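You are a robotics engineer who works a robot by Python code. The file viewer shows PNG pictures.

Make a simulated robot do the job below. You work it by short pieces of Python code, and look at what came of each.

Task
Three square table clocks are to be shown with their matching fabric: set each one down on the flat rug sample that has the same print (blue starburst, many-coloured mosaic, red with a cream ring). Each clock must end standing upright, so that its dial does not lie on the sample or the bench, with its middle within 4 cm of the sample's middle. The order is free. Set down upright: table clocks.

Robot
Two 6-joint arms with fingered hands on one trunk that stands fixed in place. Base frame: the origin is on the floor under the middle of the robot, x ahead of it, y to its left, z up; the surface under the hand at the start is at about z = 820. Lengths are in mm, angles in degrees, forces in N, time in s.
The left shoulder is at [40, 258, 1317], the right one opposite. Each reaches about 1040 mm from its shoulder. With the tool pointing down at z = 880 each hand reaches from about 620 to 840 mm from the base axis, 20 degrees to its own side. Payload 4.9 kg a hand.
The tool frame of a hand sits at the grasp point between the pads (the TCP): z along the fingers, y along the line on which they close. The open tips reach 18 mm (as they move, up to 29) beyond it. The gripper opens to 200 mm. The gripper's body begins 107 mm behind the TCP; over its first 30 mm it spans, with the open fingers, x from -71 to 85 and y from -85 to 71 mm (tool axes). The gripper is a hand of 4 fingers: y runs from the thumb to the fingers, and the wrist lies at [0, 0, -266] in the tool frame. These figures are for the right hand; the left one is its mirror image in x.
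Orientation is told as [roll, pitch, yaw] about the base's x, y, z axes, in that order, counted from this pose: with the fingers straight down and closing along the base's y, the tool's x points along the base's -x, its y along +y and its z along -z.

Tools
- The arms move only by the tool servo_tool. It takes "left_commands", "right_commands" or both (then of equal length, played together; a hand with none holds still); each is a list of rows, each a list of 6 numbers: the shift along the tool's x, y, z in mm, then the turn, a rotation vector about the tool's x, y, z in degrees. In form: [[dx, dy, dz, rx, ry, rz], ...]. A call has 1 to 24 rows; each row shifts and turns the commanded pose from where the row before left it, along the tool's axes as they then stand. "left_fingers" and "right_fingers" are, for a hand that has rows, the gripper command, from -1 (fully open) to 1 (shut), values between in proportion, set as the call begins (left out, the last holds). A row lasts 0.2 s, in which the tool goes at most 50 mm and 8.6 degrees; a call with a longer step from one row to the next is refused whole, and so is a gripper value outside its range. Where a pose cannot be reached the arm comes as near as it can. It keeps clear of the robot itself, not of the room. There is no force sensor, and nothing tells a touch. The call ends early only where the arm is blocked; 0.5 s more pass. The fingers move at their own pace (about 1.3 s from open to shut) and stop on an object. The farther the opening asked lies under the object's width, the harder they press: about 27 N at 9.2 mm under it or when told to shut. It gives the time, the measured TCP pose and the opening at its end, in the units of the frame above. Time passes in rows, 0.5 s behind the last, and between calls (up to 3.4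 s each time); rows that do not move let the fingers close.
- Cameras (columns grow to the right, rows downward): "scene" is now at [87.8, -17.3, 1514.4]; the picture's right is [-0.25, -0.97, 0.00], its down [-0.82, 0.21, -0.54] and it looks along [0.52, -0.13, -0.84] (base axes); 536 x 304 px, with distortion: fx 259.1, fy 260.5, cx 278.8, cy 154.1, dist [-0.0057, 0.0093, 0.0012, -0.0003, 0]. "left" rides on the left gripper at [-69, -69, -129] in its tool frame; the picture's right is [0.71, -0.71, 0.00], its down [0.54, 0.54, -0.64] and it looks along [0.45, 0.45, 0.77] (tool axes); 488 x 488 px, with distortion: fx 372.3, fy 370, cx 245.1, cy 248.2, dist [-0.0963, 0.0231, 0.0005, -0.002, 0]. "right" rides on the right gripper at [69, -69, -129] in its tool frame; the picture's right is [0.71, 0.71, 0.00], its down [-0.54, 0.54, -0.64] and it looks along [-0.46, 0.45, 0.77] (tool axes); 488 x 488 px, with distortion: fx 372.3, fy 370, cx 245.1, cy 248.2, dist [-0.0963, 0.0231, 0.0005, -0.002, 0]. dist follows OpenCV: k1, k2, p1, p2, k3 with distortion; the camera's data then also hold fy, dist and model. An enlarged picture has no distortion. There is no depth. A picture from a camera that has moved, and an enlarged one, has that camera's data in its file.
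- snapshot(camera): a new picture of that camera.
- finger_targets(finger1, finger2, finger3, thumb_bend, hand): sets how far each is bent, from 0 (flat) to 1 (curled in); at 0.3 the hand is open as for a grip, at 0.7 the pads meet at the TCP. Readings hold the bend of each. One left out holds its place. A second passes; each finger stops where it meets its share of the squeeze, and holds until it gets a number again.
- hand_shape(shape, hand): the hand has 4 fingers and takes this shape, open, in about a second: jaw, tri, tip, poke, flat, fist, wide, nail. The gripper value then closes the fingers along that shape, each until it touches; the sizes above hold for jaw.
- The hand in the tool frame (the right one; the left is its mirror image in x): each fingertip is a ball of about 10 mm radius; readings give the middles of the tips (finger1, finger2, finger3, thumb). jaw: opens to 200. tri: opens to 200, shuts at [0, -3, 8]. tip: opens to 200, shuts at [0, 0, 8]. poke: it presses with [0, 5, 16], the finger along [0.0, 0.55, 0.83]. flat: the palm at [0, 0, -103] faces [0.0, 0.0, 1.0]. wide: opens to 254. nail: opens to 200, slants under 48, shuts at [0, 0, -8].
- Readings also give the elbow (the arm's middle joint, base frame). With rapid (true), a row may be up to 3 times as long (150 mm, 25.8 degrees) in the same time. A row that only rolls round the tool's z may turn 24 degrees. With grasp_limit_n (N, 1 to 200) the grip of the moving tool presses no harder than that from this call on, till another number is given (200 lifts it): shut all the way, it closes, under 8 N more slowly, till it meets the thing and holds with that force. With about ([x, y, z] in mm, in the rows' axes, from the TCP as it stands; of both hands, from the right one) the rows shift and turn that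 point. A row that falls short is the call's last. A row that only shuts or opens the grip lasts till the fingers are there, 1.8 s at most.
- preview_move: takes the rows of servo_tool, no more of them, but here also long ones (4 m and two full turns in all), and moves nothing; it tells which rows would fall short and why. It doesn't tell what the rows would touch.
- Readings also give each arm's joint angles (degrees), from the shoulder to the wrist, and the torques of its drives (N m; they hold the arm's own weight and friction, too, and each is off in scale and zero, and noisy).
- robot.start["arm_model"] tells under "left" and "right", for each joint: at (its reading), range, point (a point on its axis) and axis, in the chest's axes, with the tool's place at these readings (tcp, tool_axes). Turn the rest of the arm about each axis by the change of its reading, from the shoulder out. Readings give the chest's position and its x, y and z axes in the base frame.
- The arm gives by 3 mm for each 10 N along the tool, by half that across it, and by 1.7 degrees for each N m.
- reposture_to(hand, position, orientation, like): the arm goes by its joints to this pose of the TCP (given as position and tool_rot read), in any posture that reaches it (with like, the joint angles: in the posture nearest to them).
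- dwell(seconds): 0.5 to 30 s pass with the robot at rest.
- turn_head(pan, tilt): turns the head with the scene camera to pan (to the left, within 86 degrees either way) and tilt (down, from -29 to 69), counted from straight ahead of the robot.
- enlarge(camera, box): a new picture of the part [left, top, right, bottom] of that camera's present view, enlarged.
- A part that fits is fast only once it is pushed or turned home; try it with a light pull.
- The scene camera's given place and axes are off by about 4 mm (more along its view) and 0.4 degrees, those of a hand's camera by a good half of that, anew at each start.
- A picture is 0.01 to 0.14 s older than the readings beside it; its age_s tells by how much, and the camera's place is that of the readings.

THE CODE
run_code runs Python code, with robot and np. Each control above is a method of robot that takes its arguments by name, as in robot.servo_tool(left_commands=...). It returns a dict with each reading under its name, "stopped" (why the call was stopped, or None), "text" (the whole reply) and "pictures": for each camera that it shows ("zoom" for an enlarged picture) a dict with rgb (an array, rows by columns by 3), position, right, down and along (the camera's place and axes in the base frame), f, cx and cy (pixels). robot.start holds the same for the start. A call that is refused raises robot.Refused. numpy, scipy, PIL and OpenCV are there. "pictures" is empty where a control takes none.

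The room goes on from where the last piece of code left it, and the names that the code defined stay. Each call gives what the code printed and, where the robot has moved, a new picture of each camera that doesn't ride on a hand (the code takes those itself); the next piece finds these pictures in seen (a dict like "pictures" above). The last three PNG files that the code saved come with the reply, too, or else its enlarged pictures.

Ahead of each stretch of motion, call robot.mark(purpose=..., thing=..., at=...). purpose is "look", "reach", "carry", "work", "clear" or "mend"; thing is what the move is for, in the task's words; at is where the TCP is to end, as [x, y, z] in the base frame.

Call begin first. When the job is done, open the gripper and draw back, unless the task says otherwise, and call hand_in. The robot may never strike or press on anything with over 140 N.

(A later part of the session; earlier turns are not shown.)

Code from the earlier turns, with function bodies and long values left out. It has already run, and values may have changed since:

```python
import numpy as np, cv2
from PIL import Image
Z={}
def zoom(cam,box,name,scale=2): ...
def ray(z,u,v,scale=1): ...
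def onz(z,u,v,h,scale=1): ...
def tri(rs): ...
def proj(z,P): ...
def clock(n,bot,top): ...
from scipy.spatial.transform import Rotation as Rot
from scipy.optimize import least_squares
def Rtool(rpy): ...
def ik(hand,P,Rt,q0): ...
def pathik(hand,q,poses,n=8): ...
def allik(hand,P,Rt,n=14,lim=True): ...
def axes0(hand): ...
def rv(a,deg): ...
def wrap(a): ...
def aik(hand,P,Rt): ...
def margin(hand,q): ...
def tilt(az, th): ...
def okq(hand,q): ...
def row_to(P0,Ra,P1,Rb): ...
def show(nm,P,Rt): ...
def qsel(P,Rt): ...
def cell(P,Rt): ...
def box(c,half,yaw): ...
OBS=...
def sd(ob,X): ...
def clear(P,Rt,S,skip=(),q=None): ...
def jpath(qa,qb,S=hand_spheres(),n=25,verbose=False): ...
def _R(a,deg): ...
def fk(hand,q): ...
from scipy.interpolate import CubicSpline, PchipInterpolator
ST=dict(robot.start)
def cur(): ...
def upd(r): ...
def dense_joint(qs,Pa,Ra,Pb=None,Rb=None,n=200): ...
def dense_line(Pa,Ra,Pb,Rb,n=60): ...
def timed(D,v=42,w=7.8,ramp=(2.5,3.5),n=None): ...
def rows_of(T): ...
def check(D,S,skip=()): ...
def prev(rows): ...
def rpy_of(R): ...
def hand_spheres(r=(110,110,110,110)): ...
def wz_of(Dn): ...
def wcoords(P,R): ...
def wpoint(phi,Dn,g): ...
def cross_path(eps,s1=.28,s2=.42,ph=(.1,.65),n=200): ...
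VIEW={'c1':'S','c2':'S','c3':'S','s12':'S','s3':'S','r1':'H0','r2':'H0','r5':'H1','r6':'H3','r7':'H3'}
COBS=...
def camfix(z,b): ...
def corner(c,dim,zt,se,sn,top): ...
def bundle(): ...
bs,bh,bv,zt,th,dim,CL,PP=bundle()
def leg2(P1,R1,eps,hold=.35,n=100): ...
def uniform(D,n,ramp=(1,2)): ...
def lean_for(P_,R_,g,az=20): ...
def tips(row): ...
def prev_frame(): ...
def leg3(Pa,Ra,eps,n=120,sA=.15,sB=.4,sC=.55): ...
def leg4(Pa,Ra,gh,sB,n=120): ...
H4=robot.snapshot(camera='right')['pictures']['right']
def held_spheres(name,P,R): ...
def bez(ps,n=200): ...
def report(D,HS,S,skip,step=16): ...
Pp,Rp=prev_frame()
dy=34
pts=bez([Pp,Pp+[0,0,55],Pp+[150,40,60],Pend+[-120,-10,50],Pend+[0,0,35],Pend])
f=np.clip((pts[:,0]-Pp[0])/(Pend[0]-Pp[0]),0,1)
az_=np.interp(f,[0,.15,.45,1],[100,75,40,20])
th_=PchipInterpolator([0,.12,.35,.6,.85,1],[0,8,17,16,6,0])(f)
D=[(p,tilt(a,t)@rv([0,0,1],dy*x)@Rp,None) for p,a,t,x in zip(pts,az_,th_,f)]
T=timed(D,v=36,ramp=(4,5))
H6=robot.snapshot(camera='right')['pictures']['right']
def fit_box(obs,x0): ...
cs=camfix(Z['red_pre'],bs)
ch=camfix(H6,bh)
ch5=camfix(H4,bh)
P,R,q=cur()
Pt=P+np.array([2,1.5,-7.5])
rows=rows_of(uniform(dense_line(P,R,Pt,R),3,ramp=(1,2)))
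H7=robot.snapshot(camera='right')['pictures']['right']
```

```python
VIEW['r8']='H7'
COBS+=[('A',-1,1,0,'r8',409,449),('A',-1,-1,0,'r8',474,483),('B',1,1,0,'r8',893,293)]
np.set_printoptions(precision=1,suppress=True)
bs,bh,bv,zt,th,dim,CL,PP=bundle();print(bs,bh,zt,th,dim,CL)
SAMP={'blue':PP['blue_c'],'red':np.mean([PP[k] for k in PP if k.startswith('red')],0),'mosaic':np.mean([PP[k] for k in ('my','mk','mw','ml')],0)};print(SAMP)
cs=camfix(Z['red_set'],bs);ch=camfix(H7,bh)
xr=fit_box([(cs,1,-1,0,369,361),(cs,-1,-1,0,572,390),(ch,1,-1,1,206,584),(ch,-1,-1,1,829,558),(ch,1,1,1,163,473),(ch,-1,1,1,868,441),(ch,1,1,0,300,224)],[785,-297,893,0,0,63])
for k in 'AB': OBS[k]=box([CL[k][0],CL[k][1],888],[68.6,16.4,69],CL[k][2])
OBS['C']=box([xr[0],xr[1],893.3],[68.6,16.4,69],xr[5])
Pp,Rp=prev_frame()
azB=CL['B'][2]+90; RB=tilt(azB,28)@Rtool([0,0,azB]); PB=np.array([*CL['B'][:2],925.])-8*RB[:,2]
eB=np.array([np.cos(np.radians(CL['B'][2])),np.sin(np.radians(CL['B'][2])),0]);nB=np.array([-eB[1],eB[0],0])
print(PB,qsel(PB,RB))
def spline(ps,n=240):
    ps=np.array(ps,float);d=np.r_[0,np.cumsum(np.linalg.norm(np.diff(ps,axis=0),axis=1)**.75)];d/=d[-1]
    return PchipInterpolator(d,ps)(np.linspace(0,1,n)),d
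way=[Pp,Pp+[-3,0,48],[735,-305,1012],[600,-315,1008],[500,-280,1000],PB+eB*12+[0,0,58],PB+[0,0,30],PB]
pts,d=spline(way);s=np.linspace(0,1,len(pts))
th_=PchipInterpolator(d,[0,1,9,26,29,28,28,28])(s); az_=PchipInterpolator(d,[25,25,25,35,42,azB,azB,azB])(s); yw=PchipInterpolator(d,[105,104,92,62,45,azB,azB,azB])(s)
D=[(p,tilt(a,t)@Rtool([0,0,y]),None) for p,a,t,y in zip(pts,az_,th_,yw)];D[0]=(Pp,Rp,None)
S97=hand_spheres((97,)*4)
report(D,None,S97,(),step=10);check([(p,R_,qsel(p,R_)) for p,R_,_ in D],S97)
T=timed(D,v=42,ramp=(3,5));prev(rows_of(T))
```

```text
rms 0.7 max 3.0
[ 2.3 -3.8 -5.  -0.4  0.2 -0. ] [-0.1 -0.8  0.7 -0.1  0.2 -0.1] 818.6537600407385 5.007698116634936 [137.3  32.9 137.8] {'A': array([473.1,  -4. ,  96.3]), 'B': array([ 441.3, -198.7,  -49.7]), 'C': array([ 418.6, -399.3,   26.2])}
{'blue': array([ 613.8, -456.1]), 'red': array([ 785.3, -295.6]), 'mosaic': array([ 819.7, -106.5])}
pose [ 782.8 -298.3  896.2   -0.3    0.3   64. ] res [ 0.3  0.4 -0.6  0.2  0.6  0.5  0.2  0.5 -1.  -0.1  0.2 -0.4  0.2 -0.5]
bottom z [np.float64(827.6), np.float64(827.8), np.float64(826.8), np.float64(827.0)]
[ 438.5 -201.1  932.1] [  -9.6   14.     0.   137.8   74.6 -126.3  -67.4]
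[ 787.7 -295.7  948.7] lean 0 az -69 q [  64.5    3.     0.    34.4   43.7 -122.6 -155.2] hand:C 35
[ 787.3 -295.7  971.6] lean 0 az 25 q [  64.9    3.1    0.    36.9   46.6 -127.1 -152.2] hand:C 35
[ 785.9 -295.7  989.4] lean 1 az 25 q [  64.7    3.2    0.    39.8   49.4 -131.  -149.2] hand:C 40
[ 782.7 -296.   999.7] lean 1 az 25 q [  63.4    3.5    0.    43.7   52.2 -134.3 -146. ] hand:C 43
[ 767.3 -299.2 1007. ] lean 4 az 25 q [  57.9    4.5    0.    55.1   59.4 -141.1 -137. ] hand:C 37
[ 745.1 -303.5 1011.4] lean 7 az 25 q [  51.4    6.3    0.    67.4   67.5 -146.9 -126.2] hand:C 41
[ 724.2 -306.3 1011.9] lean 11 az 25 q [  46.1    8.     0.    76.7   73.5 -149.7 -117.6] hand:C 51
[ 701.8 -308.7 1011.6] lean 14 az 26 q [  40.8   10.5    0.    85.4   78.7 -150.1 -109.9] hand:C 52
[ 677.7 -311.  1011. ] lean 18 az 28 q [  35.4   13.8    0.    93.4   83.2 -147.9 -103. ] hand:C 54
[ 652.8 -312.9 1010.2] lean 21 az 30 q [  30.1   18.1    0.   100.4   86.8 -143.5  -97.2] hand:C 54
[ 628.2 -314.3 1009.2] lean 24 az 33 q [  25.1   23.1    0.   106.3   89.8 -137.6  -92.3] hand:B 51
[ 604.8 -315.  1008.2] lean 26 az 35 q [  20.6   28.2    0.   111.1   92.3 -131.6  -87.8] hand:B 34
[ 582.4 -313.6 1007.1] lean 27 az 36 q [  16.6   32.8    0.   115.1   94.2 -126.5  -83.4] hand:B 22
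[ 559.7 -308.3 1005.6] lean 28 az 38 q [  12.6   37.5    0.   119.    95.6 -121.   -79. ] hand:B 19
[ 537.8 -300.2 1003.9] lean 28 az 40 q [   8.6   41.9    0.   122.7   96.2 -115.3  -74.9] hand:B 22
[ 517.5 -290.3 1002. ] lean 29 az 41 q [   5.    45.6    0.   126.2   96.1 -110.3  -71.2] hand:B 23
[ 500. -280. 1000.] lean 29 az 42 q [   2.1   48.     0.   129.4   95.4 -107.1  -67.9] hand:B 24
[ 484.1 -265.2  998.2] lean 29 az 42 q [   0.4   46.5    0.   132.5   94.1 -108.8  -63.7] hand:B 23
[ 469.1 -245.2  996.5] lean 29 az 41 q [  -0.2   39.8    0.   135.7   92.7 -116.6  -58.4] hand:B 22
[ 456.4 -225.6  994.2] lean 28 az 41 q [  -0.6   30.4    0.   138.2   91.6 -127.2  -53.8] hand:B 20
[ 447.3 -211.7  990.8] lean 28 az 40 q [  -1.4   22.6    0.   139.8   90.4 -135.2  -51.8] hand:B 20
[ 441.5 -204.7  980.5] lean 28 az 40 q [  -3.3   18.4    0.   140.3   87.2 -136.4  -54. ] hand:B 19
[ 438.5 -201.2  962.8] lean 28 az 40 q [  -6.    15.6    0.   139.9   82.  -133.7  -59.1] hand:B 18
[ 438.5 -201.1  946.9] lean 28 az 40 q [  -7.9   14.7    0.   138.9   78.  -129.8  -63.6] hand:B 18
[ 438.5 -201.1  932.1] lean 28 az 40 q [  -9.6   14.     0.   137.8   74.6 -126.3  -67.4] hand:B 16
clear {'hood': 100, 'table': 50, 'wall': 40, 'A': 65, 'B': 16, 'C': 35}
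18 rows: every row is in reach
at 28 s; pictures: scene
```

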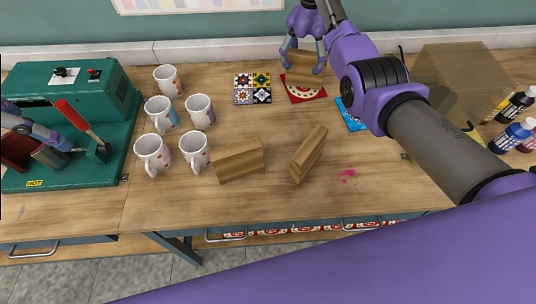

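```python
def timed2(D,vs,w=7.8,ramp=(2.5,2.5)):
    vv=np.interp(np.linspace(0,1,len(D)),vs[0],vs[1]); c=[0]
    for i,(a,b) in enumerate(zip(D[:-1],D[1:])):
        c.append(c[-1]+max(np.linalg.norm(a[0]-b[0])/vv[i],np.degrees(Rot.from_matrix(a[1].T@b[1]).magnitude())/w,1e-9))
    c=np.array(c);L=c[-1]
    for N in range(2,80):
        k=np.arange(N)+.5; sp=np.minimum(1,np.minimum(k/ramp[0],(N-k)/ramp[1]))
        if sp.sum()>=L: break
    u=np.r_[0,np.cumsum(sp)]/sp.sum()*L; out=[]
    for x in u:
        i=min(np.searchsorted(c,x,side='right')-1,len(D)-2); f=(x-c[i])/(c[i+1]-c[i]); a,b=D[i],D[i+1]
        out.append((a[0]+(b[0]-a[0])*f,a[1]@Rot.from_rotvec(Rot.from_matrix(a[1].T@b[1]).as_rotvec()*f).as_matrix()))
    return out
way=[Pp,Pp+[-3,0,48],[735,-302,1014],[600,-305,1016],[500,-268,1008],PB+eB*10+[0,0,62],PB+[0,0,30],PB]
pts,d=spline(way)
th_=PchipInterpolator(d,[0,1,9,27,29,28,28,28])(s); az_=PchipInterpolator(d,[20,20,20,20,27,azB-2,azB,azB])(s); yw=PchipInterpolator(d,[105,104,92,62,45,azB,azB,azB])(s)
D=[(p,tilt(a,t)@Rtool([0,0,y]),None) for p,a,t,y in zip(pts,az_,th_,yw)];D[0]=(Pp,Rp,None)
report(D,None,S97,(),step=14);check([(p,R_,qsel(p,R_)) for p,R_,_ in D],S97)
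T=timed2(D,([0,d[1],d[2],d[3],d[4],d[5],1],[24,26,40,44,36,22,16]),ramp=(2,2));rows=rows_of(T);prev(rows)
```

```text
[ 787.7 -295.7  948.7] lean 0 az -69 q [  64.5    3.     0.    34.4   43.7 -122.6 -155.2] hand:C 35
[ 786.8 -295.7  979. ] lean 0 az 20 q [  64.8    3.1    0.    38.1   47.6 -128.7 -151. ] hand:C 36
[ 784.2 -295.7  998.1] lean 1 az 20 q [  64.     3.3    0.    42.4   51.2 -133.4 -147. ] hand:C 44
[ 763.5 -298.9 1009.2] lean 5 az 20 q [  56.6    4.6    0.    57.8   60.5 -142.5 -134.8] hand:C 38
[ 733.  -302.1 1014.1] lean 9 az 20 q [  48.2    6.6    0.    73.6   70.1 -149.2 -120.8] hand:C 47
[ 702.4 -303.3 1014.9] lean 14 az 20 q [  40.6    9.1    0.    86.5   76.2 -150.3 -110.2] hand:C 57
[ 668.4 -304.2 1015.5] lean 20 az 20 q [  32.7   12.9    0.    98.7   79.8 -146.7 -101.5] hand:C 63
[ 633.7 -304.8 1015.9] lean 24 az 20 q [  25.1   18.     0.   109.    81.7 -140.1  -94.2] hand:B 53
[ 601. -305. 1016.] lean 27 az 20 q [  18.9   23.3    0.   116.7   83.5 -134.4  -86.8] hand:B 28
[ 569.8 -300.7 1015.1] lean 28 az 21 q [  14.    27.9    0.   122.6   85.5 -130.7  -78.8] hand:B 15
[ 539.4 -289.5 1012.7] lean 29 az 23 q [   9.2   31.9    0.   128.    86.6 -126.6  -71.3] hand:B 17
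[ 511.6 -275.  1009.5] lean 29 az 26 q [   5.    34.7    0.   132.5   87.2 -123.2  -65. ] hand:B 19
[ 487.5 -258.3 1006.3] lean 29 az 29 q [   2.    35.     0.   136.1   87.8 -122.9  -60.1] hand:B 20
[ 464.3 -233.2 1002.5] lean 28 az 33 q [   0.4   28.8    0.   139.    89.3 -130.   -54.4] hand:B 22
[ 447.7 -212.1  996.5] lean 28 az 38 q [  -0.9   20.8    0.   140.7   90.2 -138.3  -50.7] hand:B 23
[ 440.6 -203.7  981.1] lean 28 az 40 q [  -3.5   17.3    0.   140.7   86.8 -137.6  -54. ] hand:B 20
[ 438.5 -201.1  956.3] lean 28 az 40 q [  -6.8   15.2    0.   139.5   80.3 -132.   -61. ] hand:B 18
[ 438.5 -201.1  933.7] lean 28 az 40 q [  -9.4   14.     0.   137.9   74.9 -126.6  -67. ] hand:B 17
[ 438.5 -201.1  932.1] lean 28 az 40 q [  -9.6   14.     0.   137.8   74.6 -126.3  -67.4] hand:B 16
clear {'table': 50, 'wall': 40, 'A': 65, 'B': 15, 'C': 35}
20 rows: every row is in reach
at 28 s; pictures: scene
```

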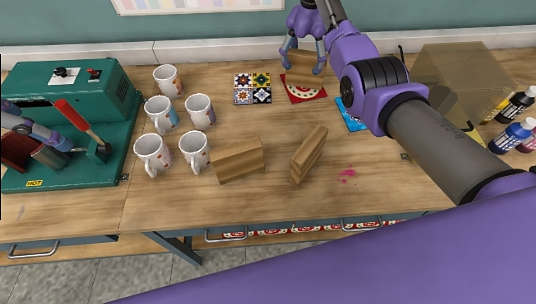

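```python
way=[Pp,Pp+[-3,0,50],[735,-304,1018],[600,-316,1022],[500,-276,1014],PB+eB*10+[0,0,65],PB+[0,0,30],PB]
pts,d=spline(way)
th_=PchipInterpolator(d,[0,1,9,27,29,28,28,28])(s); az_=PchipInterpolator(d,[20,20,20,20,27,azB-2,azB,azB])(s); yw=PchipInterpolator(d,[105,104,92,62,45,azB,azB,azB])(s)
D=[(p,tilt(a,t)@Rtool([0,0,y]),None) for p,a,t,y in zip(pts,az_,th_,yw)];D[0]=(Pp,Rp,None)
print(np.min([margin('right',qsel(p,R_)) for p,R_,_ in D],0))
print([round(clear(p,R_,S97)['B']) for p,R_,_ in D[90::6]])
T=timed2(D,([0,d[1],d[2],d[3],d[4],d[5],1],[24,26,40,42,34,22,16]),ramp=(2,2));rows=rows_of(T)
t=robot.preview_move(right_commands=rows)['text'].splitlines()[0];print(len(rows),t)
if 'every' in t and min(clear(p,R_,S97)['B'] for p,R_,_ in D[:190])>20:
    robot.mark(purpose='reach',thing='mosaic table clock',at=[float(x) for x in PB])
    r=upd(robot.servo_tool(right_commands=rows,right_fingers=-0.75))
    H8=robot.snapshot(camera='right')['pictures']['right'];Image.fromarray(H8['rgb']).resize((976,976),Image.LANCZOS).save('h8.png')
    zoom('scene',[240,80,400,220],'B_pre')
```

```text
[56.4 26.   3.  72.7 12.5 16.8]
[74, 63, 52, 42, 33, 26, 22, 22, 23, 24, 25, 25, 26, 26, 27, 27, 26, 26, 26, 25, 21, 18, 18, 18, 18]
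21 every row is in reach
t 32.3 stopped None | pos [436.7, -201.3, 931.6] rot [-0.1, -27.9, 40.2] gap 174.6 
 q [-9.9, 13.6, 0.0, 137.9, 74.0, -126.2, -67.8] bend [0.35, 0.35, 0.35, 0.35] 
 tips [[97.1, -0.6, 7.1], [0.6, 96.9, 8.2], [-97.4, -0.1, 8.3], [-0.2, -96.6, 7.6]] 
 tq [6.7, 7.3, -0.1, 15.79, 0.14, 0.63, 0.02]
["right joints allow a turn about the tool's z of: [240.0, -100.0]"]
B_pre (306, 536, 3) 569.2 177.1 162.3
at 32 s; pictures: scene, h8.png, B_pre.png
```

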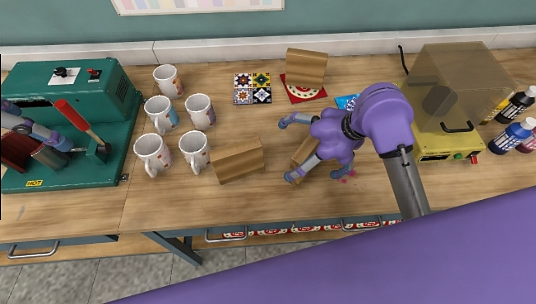

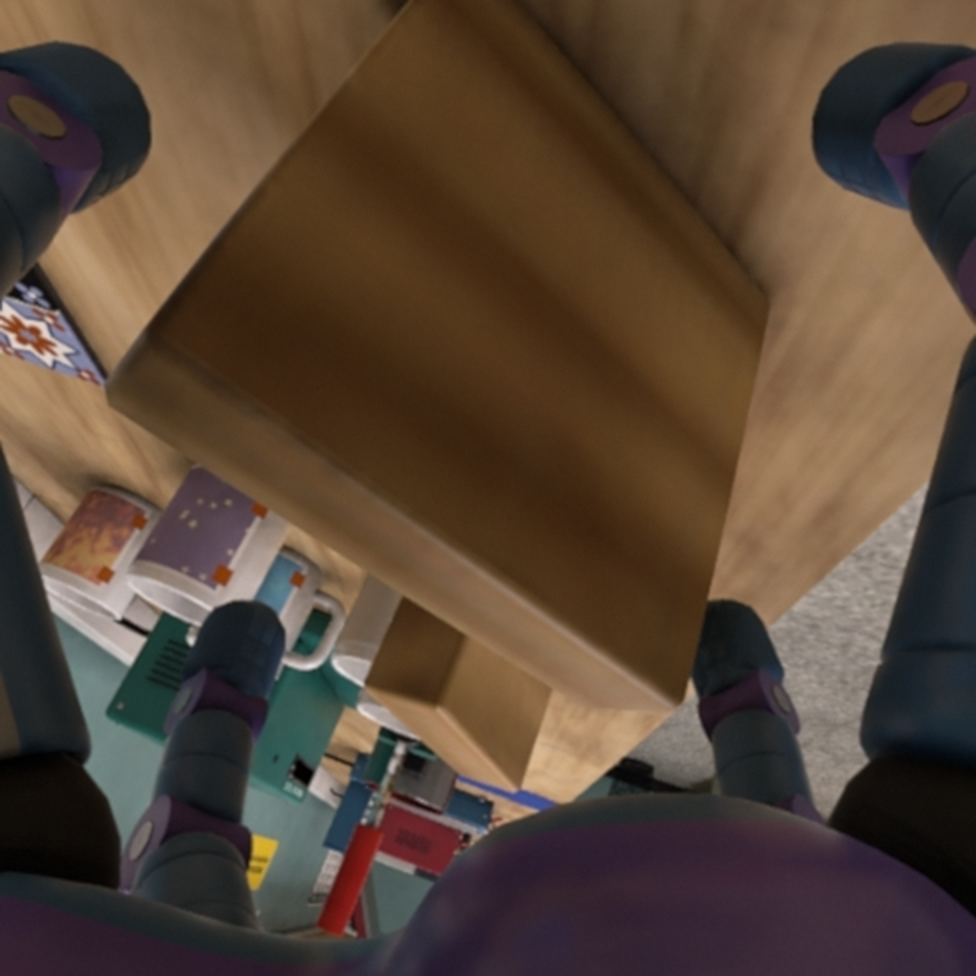

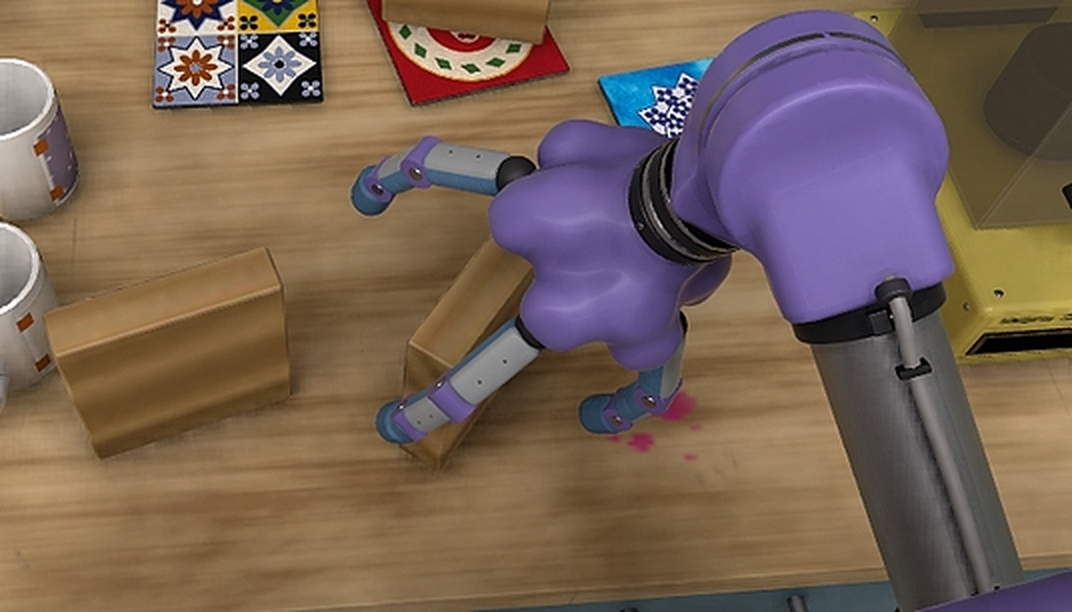

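```python
Z['h8']=H8;VIEW['h8']='H8'
COBS+=[('B',1,1,1,'h8',103,398),('B',1,-1,1,'h8',156,327),('B',-1,-1,1,'h8',684,704),('B',-1,-1,0,'h8',770,296),('A',-1,1,1,'h8',364,686),('A',-1,-1,1,'h8',441,707),('A',1,-1,1,'h8',521,790)]
bs,bh,bv,zt,th,dim,CL,PP=bundle();print(bs,bh,bv,zt,th,dim,CL)
P,R,q=cur()
mid=P+8*R[:,2];dv=np.array([*CL['B'][:2],mid[2]])-mid
print('tips mid',mid,'offset along normal',dv@nB,'along width',dv@eB,'yaw diff',CL['B'][2]+90-rpy_of(R)[2])
ch=camfix(H8,bh)
xb=fit_box([(ch,1,-1,1,103,398),(ch,1,1,1,156,327),(ch,-1,1,1,684,704),(ch,-1,1,0,770,296)],[441,-199,888,0,0,-50]);print((xb[:3]-mid)@nB,(xb[:3]-mid)@eB)
```

```text
rms 0.68 max 2.9
[ 2.2 -4.9 -4.9 -0.4  0.3  0. ] [ 0.2 -0.7  0.2 -0.1  0.1 -0.1] [[ 0.  -0.1 -0.2 -0.   0.1 -0.1]
 [-0.  -0.1  0.1  0.1 -0.   0. ]
 [-0.5  0.4  0.2 -0.1 -0.1 -0. ]
 [ 0.3 -0.2  0.   0.   0.1 -0. ]
 [ 0.2 -0.1 -0.1 -0.   0.   0.1]] 819.311736410036 5.142510019434883 [136.9  32.8 138.1] {'A': array([473.3,  -4.3,  96.4]), 'B': array([ 441.7, -198.9,  -49.8]), 'C': array([ 418.8, -399.3,   26.2])}
tips mid [ 439.6 -198.9  924.5] offset along normal 1.6619597866588467 along width 1.3803857530791248 yaw diff -0.022962485377398423
pose [ 441.9 -199.7  889.     0.    -0.8  -50.8] res [-0.  -0.8 -0.2  0.8  0.3 -0.1 -0.1  0.2]
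bottom z [np.float64(818.9), np.float64(818.9), np.float64(821.0), np.float64(821.0)]
1.284792406785214 2.1307018987331565
at 32 s; pictures: none, as the robot has not moved
```

```python
SAMP={'blue':PP['blue_c'],'red':np.mean([PP[k] for k in PP if k.startswith('red')],0),'mosaic':np.mean([PP[k] for k in ('my','mk','mw','ml')],0)}
for k in 'AB': OBS[k]=box([CL[k][0],CL[k][1],888],[68.6,16.4,69],CL[k][2])
Pp,Rp=prev_frame();print(Pp,rpy_of(Rp))
HS=held_spheres('B',P,R);SB=hand_spheres((97,78,97,78))
off=P[:2]-CL['B'][:2]
PendB=np.array([*(SAMP['mosaic']+off),Pp[2]+6+16])
pts=bez([Pp,Pp+[0,0,50],Pp+[130,-10,45],PendB+[-130,-60,30],PendB+[0,0,25],PendB])
D=[(p,Rp,None) for p in pts]
report(D,HS,SB,('B',),step=12)
TB=timed(D,v=34,ramp=(5,6));rowsB=rows_of(TB);prev(rowsB)
```

```text
[ 438.2 -201.1  931.8] [ -0.  -28.   40.3]
[ 438.2 -201.1  931.8] lean 28 az 40 q [  -9.6   13.9    0.   137.8   74.5 -126.2  -67.5] hand:table 50 load: table 0 A 81
[ 442.7 -201.3  945. ] lean 28 az 40 q [  -7.4   14.3    0.   138.1   77.6 -129.7  -64.2] hand:table 63 load: table 13 A 78
[ 454.8 -201.6  955. ] lean 28 az 40 q [  -4.4   13.5    0.   136.9   80.  -133.2  -61.8] hand:table 73 load: table 23 A 72
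[ 473.1 -201.2  962.5] lean 28 az 40 q [  -0.7   11.9    0.   134.5   81.5 -136.6  -60.4] hand:A 66 load: table 31 A 64
[ 496.3 -199.8  968.1] lean 28 az 40 q [   3.3    9.7    0.   131.1   81.9 -139.4  -60. ] hand:A 56 load: table 36 A 60
[ 523.3 -197.1  972.1] lean 28 az 40 q [   7.5    7.2    0.   126.9   81.  -141.1  -60.7] hand:A 52 load: table 40 A 61
[ 552.9 -192.8  974.9] lean 28 az 40 q [  11.7    4.8    0.   122.    78.8 -141.3  -62.5] hand:A 52 load: table 43 A 64
[ 584.4 -186.9  976.7] lean 28 az 40 q [  15.9    2.6    0.   116.5   75.4 -140.1  -65.2] hand:A 55 load: table 45 A 79
[ 616.9 -179.6  977.8] lean 28 az 40 q [  20.1    0.6    0.   110.6   71.4 -137.6  -68.5] hand:A 69 load: table 46 A 94
[ 649.6 -170.8  978.2] lean 28 az 40 q [  24.3   -1.1    0.   104.3   67.  -134.2  -72.1] hand:C 74 load: table 47 C 87
[ 681.7 -161.1  977.9] lean 28 az 40 q [  28.4   -2.6    0.    97.7   62.6 -130.1  -75.7] hand:C 51 load: table 46 C 62
[ 712.5 -150.6  976.8] lean 28 az 40 q [  32.4   -3.8    0.    90.9   58.4 -125.6  -79.1] hand:C 29 load: table 45 C 46
[ 741.2 -140.1  975.1] lean 28 az 40 q [  36.3   -4.7    0.    84.1   54.6 -121.   -82.3] hand:C 18 load: table 43 C 35
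[ 766.7 -130.   972.4] lean 28 az 40 q [  40.    -5.5    0.    77.4   51.3 -116.3  -85.2] hand:C 29 load: table 41 C 39
[ 788.  -121.2  968.8] lean 28 az 40 q [  43.2   -6.     0.    71.2   48.5 -111.9  -87.7] hand:C 42 load: table 37 C 55
[ 803.9 -114.2  964. ] lean 28 az 40 q [  45.7   -6.4    0.    66.1   46.4 -108.1  -89.8] hand:C 51 load: table 32 C 68
[ 813.  -110.1  958. ] lean 28 az 40 q [  47.    -6.6    0.    62.7   44.9 -105.3  -91.3] hand:C 55 load: table 26 C 76
[ 814.6 -109.4  953.8] lean 28 az 40 q [  47.1   -6.6    0.    62.    44.5 -104.4  -91.9] hand:C 52 load: table 22 C 77
18 rows: every row is in reach
at 32 s; pictures: scene
```

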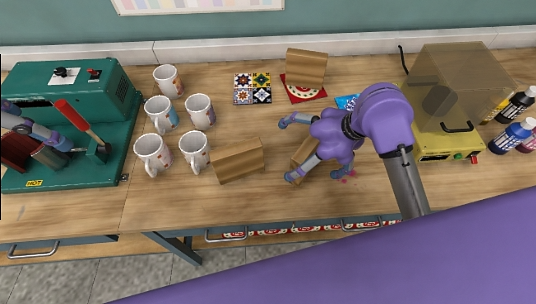

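```python
pts=bez([Pp,Pp+[0,0,50],Pp+[130,-25,45],PendB+[-190,25,30],PendB+[-15,8,28],PendB])
D=[(p,Rp,None) for p in pts]
report(D,HS,SB,('B',),step=16)
TB=timed(D,v=34,ramp=(5,6));rowsB=rows_of(TB);prev(rowsB)
r=upd(robot.finger_targets(finger2=0.7,thumb_bend=0.7,hand='right'))
H9=robot.snapshot(camera='right')['pictures']['right'];Image.fromarray(H9['rgb']).resize((976,976),Image.LANCZOS).save('h9.png')
```

```text
[ 438.2 -201.1  931.8] lean 28 az 40 q [  -9.6   13.9    0.   137.8   74.5 -126.2  -67.5] hand:table 50 load: table 0 A 81
[ 445.7 -201.8  948.7] lean 28 az 40 q [  -6.6   14.4    0.   137.9   78.5 -130.7  -63.2] hand:table 67 load: table 17 A 77
[ 464.6 -201.2  960.3] lean 28 az 40 q [  -2.2   12.6    0.   135.7   81.1 -135.5  -60.7] hand:A 70 load: table 29 A 67
[ 491.3 -196.7  968.1] lean 28 az 40 q [   2.7    8.6    0.   131.9   81.6 -140.4  -59.8] hand:A 54 load: table 37 A 57
[ 523.2 -187.4  973.2] lean 28 az 40 q [   7.7    3.7    0.   127.    79.4 -143.5  -60.7] hand:A 43 load: table 42 A 51
[ 558.6 -173.9  976.4] lean 28 az 40 q [  12.6   -0.9    0.   121.1   74.7 -143.7  -63.7] hand:A 35 load: table 45 A 51
[ 596.7 -157.7  978.2] lean 28 az 40 q [  17.6   -4.6    0.   114.3   68.5 -140.9  -67.9] hand:A 44 load: table 47 A 64
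[ 636.6 -140.9  978.8] lean 28 az 40 q [  22.6   -7.1    0.   106.7   62.2 -136.1  -72.3] hand:A 73 load: table 47 A 92
[ 677.6 -125.7  978.2] lean 28 az 40 q [  27.9   -8.4    0.    98.2   56.7 -130.2  -76.5] hand:C 69 load: table 47 C 87
[ 718.1 -114.1  976.2] lean 28 az 40 q [  33.2   -8.8    0.    89.    52.3 -123.8  -80.4] hand:C 46 load: table 45 C 70
[ 756.2 -107.4  972.5] lean 28 az 40 q [  38.5   -8.4    0.    79.6   49.  -117.2  -84.1] hand:C 45 load: table 41 C 62
[ 788.4 -105.8  966.8] lean 28 az 40 q [  43.2   -7.6    0.    70.6   46.5 -110.9  -87.8] hand:C 54 load: table 35 C 69
[ 810.1 -108.   958.4] lean 28 az 40 q [  46.5   -6.8    0.    63.6   44.9 -105.9  -90.9] hand:C 56 load: table 27 C 76
[ 814.6 -109.4  953.8] lean 28 az 40 q [  47.1   -6.6    0.    62.    44.5 -104.4  -91.9] hand:C 52 load: table 22 C 77
18 rows: every row is in reach
t 33.6 stopped None | pos [436.5, -201.8, 932.4] rot [-0.3, -28.0, 40.3] gap 103.9 
 q [-9.8, 13.7, 0.0, 138.1, 74.1, -126.3, -67.7] bend [0.35, 0.38, 0.35, 0.57] 
 tips [[97.1, -0.6, 7.1], [0.0, 87.2, 13.4], [-97.4, -0.1, 8.3], [-0.2, -68.1, 18.5]] 
 tq [6.0, 6.78, -0.26, 13.81, 0.38, 0.52, 0.02]
at 34 s; pictures: scene, h9.png
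```

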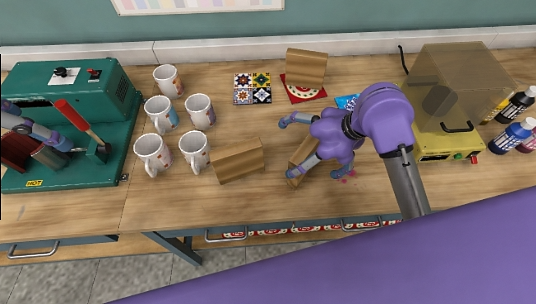

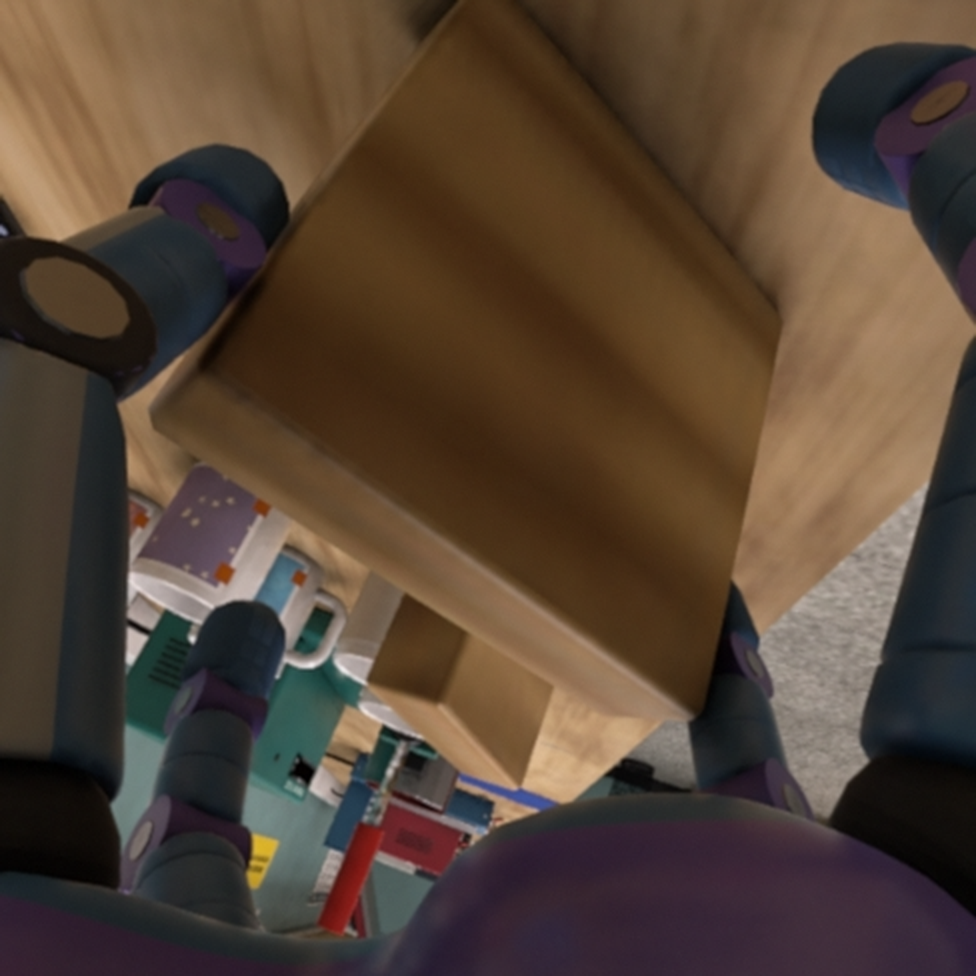

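```python
ch=camfix(H9,bh)
xb=fit_box([(ch,1,-1,1,147,422),(ch,1,1,1,203,360),(ch,-1,1,1,700,720),(ch,-1,1,0,783,313)],[441,-199,888,0,0,-50])
P,R,q=cur()
for i in (1,3):
    tp=P+R@np.array(ST['right_fingertips'][i]); print(i,tp,'normal',(tp-xb[:3])@nB,'width',(tp-xb[:3])@eB)
zoom('scene',[260,100,370,200],'B_grip')
```

```text
pose [ 436.5 -194.   889.7   -0.4   -0.8  -51.3] res [-0.6 -0.8  0.1  0.9  0.4 -0.6  0.1  0.5]
bottom z [np.float64(819.5), np.float64(819.7), np.float64(821.5), np.float64(821.7)]
1 [ 385.1 -131.1  920.2] normal 1.3937014793685492 width -81.1224035725835
3 [ 487.2 -248.2  916.5] normal 3.7163001409265313 width 74.20023234022727
B_grip (306, 536, 3) 797.5 156.3 165.8
at 34 s; pictures: B_grip.png
```

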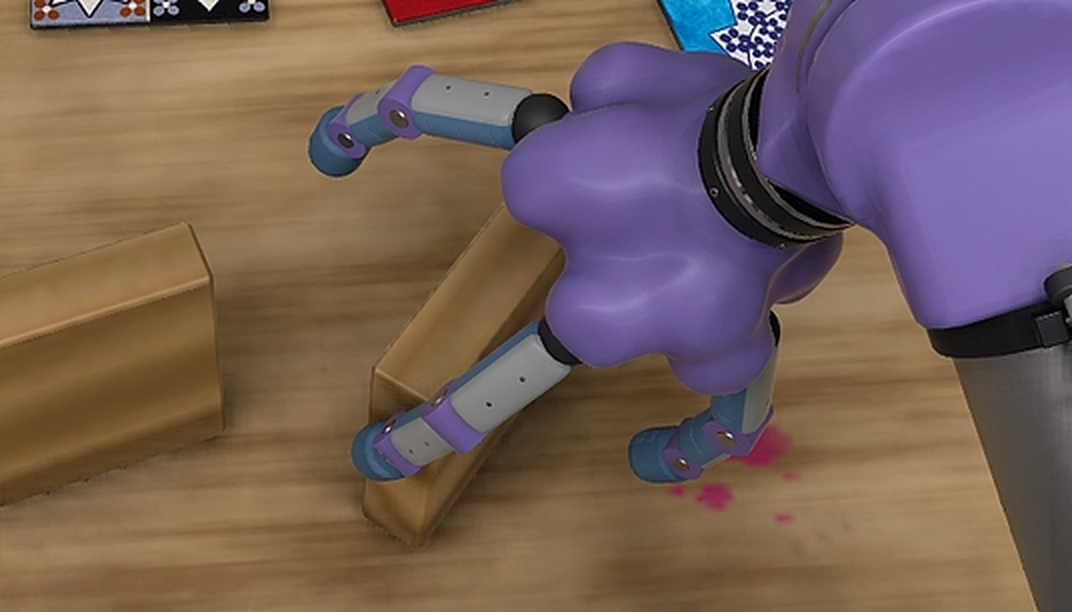

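```python
Pp,Rp=prev_frame();P,R,q=cur()
cB=np.array([436.2,-192.]);offB=P[:2]-cB;zB=P[2]
PendB=np.array([*(SAMP['mosaic']+offB),Pp[2]+6+16]);print(PendB)
robot.mark(purpose='carry',thing='mosaic table clock to the mosaic sample',at=[float(PendB[0]),float(PendB[1]),float(PendB[2]-16)])
rows=rows_of(uniform(dense_line(Pp,Rp,Pp+[1,0,17],Rp),3,ramp=(2,1)))
r=upd(robot.servo_tool(right_commands=rows))
H10=robot.snapshot(camera='right')['pictures']['right'];Image.fromarray(H10['rgb']).resize((976,976),Image.LANCZOS).save('h10.png')
```

```text
[ 819.9 -116.8  953.8]
t 34.6 stopped None | pos [439.3, -201.0, 947.8] rot [-0.2, -27.8, 40.3] gap 101.0 
 q [-7.6, 14.0, 0.0, 138.9, 78.0, -130.9, -63.2] bend [0.35, 0.36, 0.35, 0.58] 
 tips [[97.1, -0.6, 7.1], [-0.2, 93.2, 13.7], [-97.4, -0.1, 8.3], [0.0, -63.2, 17.1]] 
 tq [8.77, 5.9, -0.3, 16.04, 0.17, 0.75, 0.01]
["right joints allow a turn about the tool's z of: [230.0, -110.0]"]
at 35 s; pictures: scene, h10.png
```

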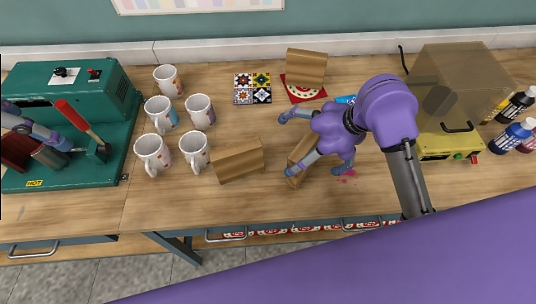

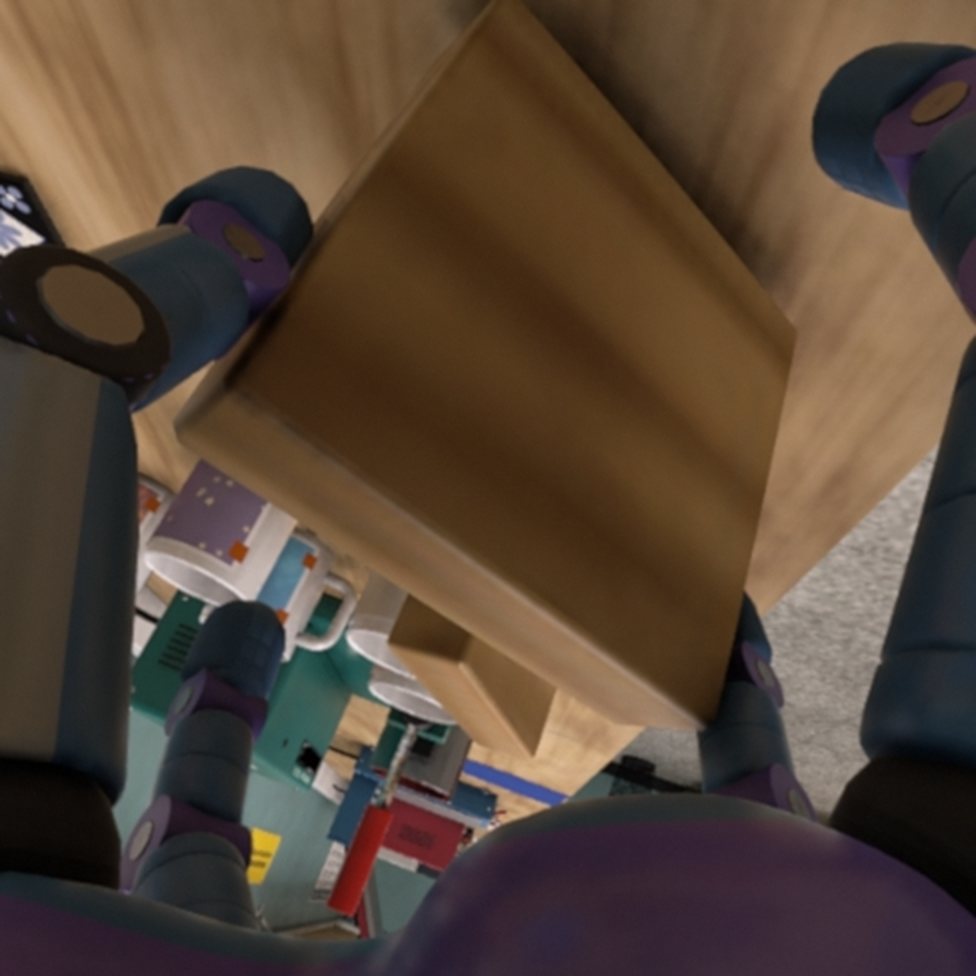

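```python
sn=robot.snapshot(camera='right');print(sn['text'][:900])
H11=sn['pictures']['right'];Image.fromarray(H11['rgb']).resize((976,976),Image.LANCZOS).save('h11.png')
print(np.abs(H11['rgb'].astype(int)-H10['rgb']).mean())
```

```text
taken
4.905509551643823
at 35 s; pictures: h11.png
```

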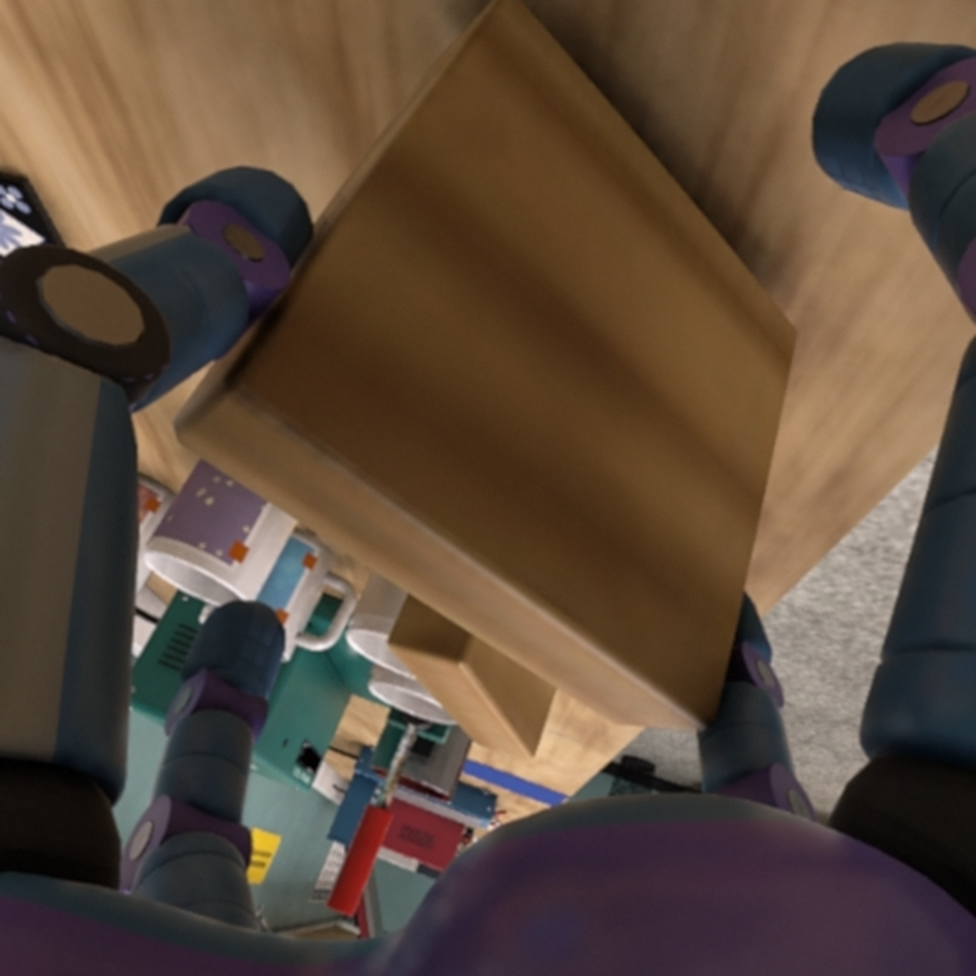

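```python
ch=camfix(H11,bh)
xb=fit_box([(ch,1,-1,1,172,434),(ch,1,1,1,229,376),(ch,-1,1,1,712,728),(ch,-1,1,0,797,331),(ch,1,1,0,512,-8)],[441,-199,900,0,0,-50])
Pp,Rp=prev_frame();P,R,q=cur()
mid=P+R@np.mean(np.array(ST['right_fingertips'])[[1,3]],0);print(mid)
cB=(xb[:2]+mid[:2])/2;offB=P[:2]-cB
PendB=np.array([*(SAMP['mosaic']+offB),954.]);print(PendB)
HS=HS.copy();HS[:,1]+=15;SB=hand_spheres((97,93,97,63))
pts=bez([Pp,Pp+[5,-3,25],Pp+[130,-35,32],PendB+[-190,28,30],PendB+[-15,8,28],PendB])
D=[(p,Rp,None) for p in pts]
report(D,HS,SB,('B',),step=16)
TB=timed(D,v=34,ramp=(5,6));rowsB=rows_of(TB)
t=robot.preview_move(right_commands=rowsB)['text'].splitlines()[0];print(len(rowsB),t)
mc=min(min(v for k,v in clear(p,Rp,SB,('B',)).items()) for p in pts);print(mc)
if 'every' in t and mc>28:
    r=upd(robot.servo_tool(right_commands=rowsB))
    H12=robot.snapshot(camera='right')['pictures']['right'];Image.fromarray(H12['rgb']).resize((976,976),Image.LANCZOS).save('h12.png')
    zoom('scene',[205,30,325,130],'mos_pre')
```

```text
pose [ 435.4 -185.7  904.6   -0.3    1.   -48.9] res [ 0.1 -0.7 -0.2  0.7  0.2 -0.2 -0.   0.4 -0.2 -0.2]
bottom z [np.float64(836.6), np.float64(836.8), np.float64(834.3), np.float64(834.5)]
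[ 435.2 -184.9  934.2]
[ 823.6 -122.7  954. ]
[ 439.1 -201.   948.6] lean 28 az 40 q [  -7.6   14.7    0.   138.9   78.4 -130.3  -63.2] hand:table 67 load: table 17 A 79
[ 448.  -203.2  957.6] lean 28 az 40 q [  -5.2   15.3    0.   138.1   80.9 -132.5  -60.8] hand:table 76 load: table 26 A 74
[ 467.7 -204.2  964.6] lean 28 az 40 q [  -1.3   14.     0.   135.4   82.6 -135.6  -59.5] hand:A 68 load: table 33 A 63
[ 494.9 -201.4  970.1] lean 28 az 40 q [   3.3   10.4    0.   131.4   82.7 -139.5  -59.3] hand:A 50 load: table 38 A 51
[ 527.3 -193.7  974.1] lean 28 az 40 q [   8.3    5.9    0.   126.3   80.6 -142.3  -60.5] hand:A 37 load: table 43 A 45
[ 563.4 -181.6  977. ] lean 28 az 40 q [  13.3    1.3    0.   120.3   76.2 -142.6  -63.4] hand:A 31 load: table 45 A 45
[ 602.3 -166.7  978.7] lean 28 az 40 q [  18.4   -2.4    0.   113.4   70.2 -140.1  -67.6] hand:A 44 load: table 47 A 59
[ 643.1 -151.   979.3] lean 28 az 40 q [  23.5   -5.     0.   105.5   63.9 -135.5  -72.1] hand:A 74 load: table 48 A 88
[ 684.9 -136.8  978.7] lean 28 az 40 q [  28.9   -6.4    0.    96.9   58.3 -129.6  -76.6] hand:C 66 load: table 47 C 89
[ 726.2 -126.   976.6] lean 28 az 40 q [  34.3   -6.9    0.    87.5   53.7 -123.1  -80.8] hand:C 42 load: table 45 C 71
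[ 764.8 -119.9  972.9] lean 28 az 40 q [  39.7   -6.7    0.    77.7   50.2 -116.3  -84.9] hand:C 40 load: table 41 C 61
[ 797.4 -118.7  967. ] lean 28 az 40 q [  44.6   -6.1    0.    68.4   47.5 -109.9  -88.9] hand:C 49 load: table 35 C 67
[ 819.1 -121.2  958.6] lean 28 az 40 q [  48.1   -5.4    0.    61.1   45.7 -104.7  -92.2] hand:C 51 load: table 27 C 74
[ 823.6 -122.7  954. ] lean 28 az 40 q [  48.7   -5.1    0.    59.3   45.3 -103.1  -93.3] hand:C 50 load: table 22 C 75
18 every row is in reach
30.57530084292717
t 38.6 stopped None | pos [822.2, -123.0, 954.7] rot [-0.2, -27.7, 40.3] gap 100.9 
 q [48.7, -5.2, 0.0, 59.5, 45.1, -103.3, -93.1] bend [0.35, 0.36, 0.35, 0.58] 
 tips [[97.1, -0.6, 7.1], [-0.2, 93.2, 13.7], [-97.4, -0.1, 8.3], [0.6, -62.2, 18.1]] 
 tq [28.27, -2.95, -0.3, 19.09, 0.37, 1.06, 0.01]
["right joints allow a turn about the tool's z of: [260.0, -70.0]"]
mos_pre (306, 536, 3) 794.8 310.2 379.6
at 39 s; pictures: scene, h12.png, mos_pre.png
```

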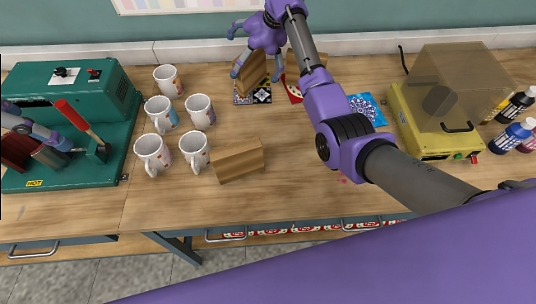

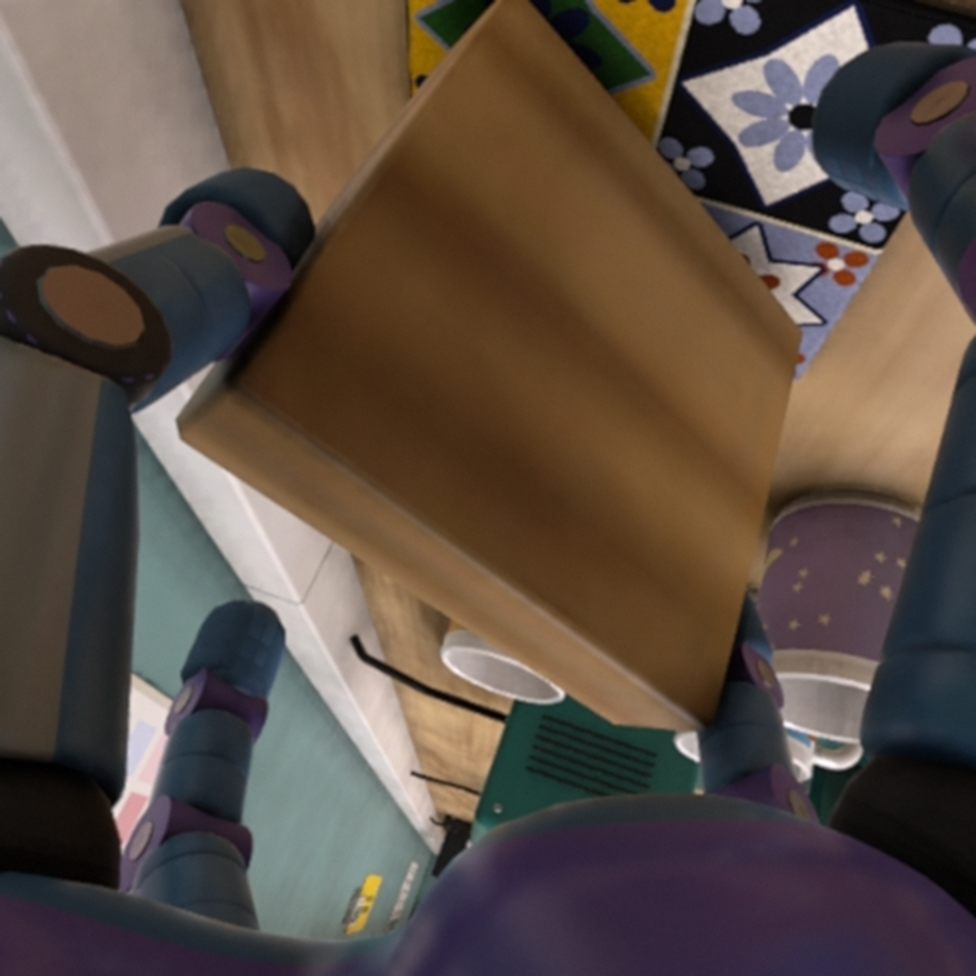

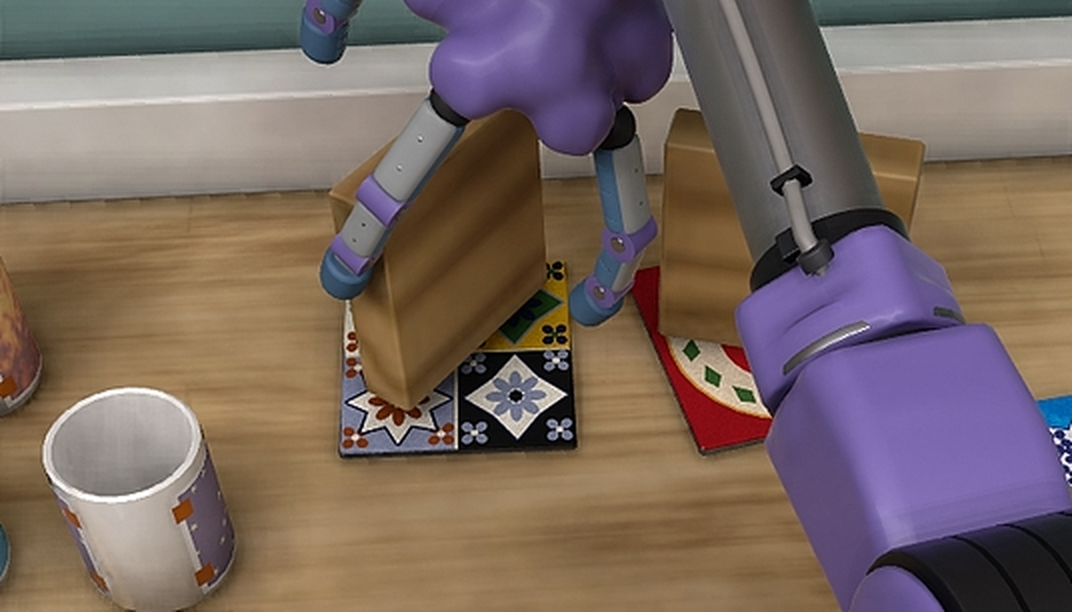

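```python
ch=camfix(H12,bh);cs=camfix(Z['mos_pre'],bs)
xb=fit_box([(ch,1,-1,1,175,435),(ch,1,1,1,232,378),(ch,-1,1,1,712,728),(ch,-1,1,0,801,328),(cs,-1,1,0,409,412),(cs,1,1,0,548,284),(cs,-1,-1,0,364,390),(cs,-1,-1,1,328,190)],[820,-107,910,0,0,-50])
print(tri([ray(ch,803,118,2),ray(camfix(Z['s12'],bs),372,371,2)]),tri([ray(ch,803,118,2),ray(camfix(Z['r5'],bh),508,446,2)]))
print(SAMP['mosaic'])
```

```text
pose [ 817.3 -108.2  910.8   -1.4    0.7  -49.5] res [ 0.3 -1.7  0.2  0.1  0.6 -0.3  1.   0.4 -0.6 -0.1 -0.1 -1.5  0.4 -0.5
 -0.9 -0. ]
bottom z [np.float64(842.2), np.float64(843.0), np.float64(840.5), np.float64(841.3)]
(array([ 772.5, -132.9,  827. ]), [np.float64(1.1745255010473095), np.float64(1.1745255010473197)]) (array([ 773.5, -130.4,  823.5]), [np.float64(0.6712203250069889), np.float64(0.6712203250068126)])
[ 819.6 -107. ]
at 39 s; pictures: none, as the robot has not moved
```

```python
Pp,Rp=prev_frame()
rows=rows_of(uniform(dense_line(Pp,Rp,Pp+[1.5,1,-17.5],Rp),4,ramp=(1,2.5)))
r=upd(robot.servo_tool(right_commands=rows))
H13=robot.snapshot(camera='right')['pictures']['right'];Image.fromarray(H13['rgb']).resize((976,976),Image.LANCZOS).save('h13.png')
zoom('scene',[205,30,325,130],'mos_dn')
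```

```text
t 39.7 stopped None | pos [825.0, -120.8, 939.3] rot [-0.7, -28.1, 40.5] gap 101.0 
 q [48.0, -5.4, 0.0, 58.5, 43.5, -100.5, -94.8] bend [0.35, 0.36, 0.35, 0.58] 
 tips [[97.1, -0.6, 7.1], [-0.1, 93.5, 12.9], [-97.4, -0.1, 8.3], [-0.1, -62.1, 16.8]] 
 tq [23.27, -1.31, -0.02, 15.23, 0.1, 0.38, 0.07]
["right joints allow a turn about the tool's z of: [260.0, -70.0]"]
mos_dn (306, 536, 3) 794.8 310.2 379.6
at 40 s; pictures: scene, h13.png, mos_dn.png
```

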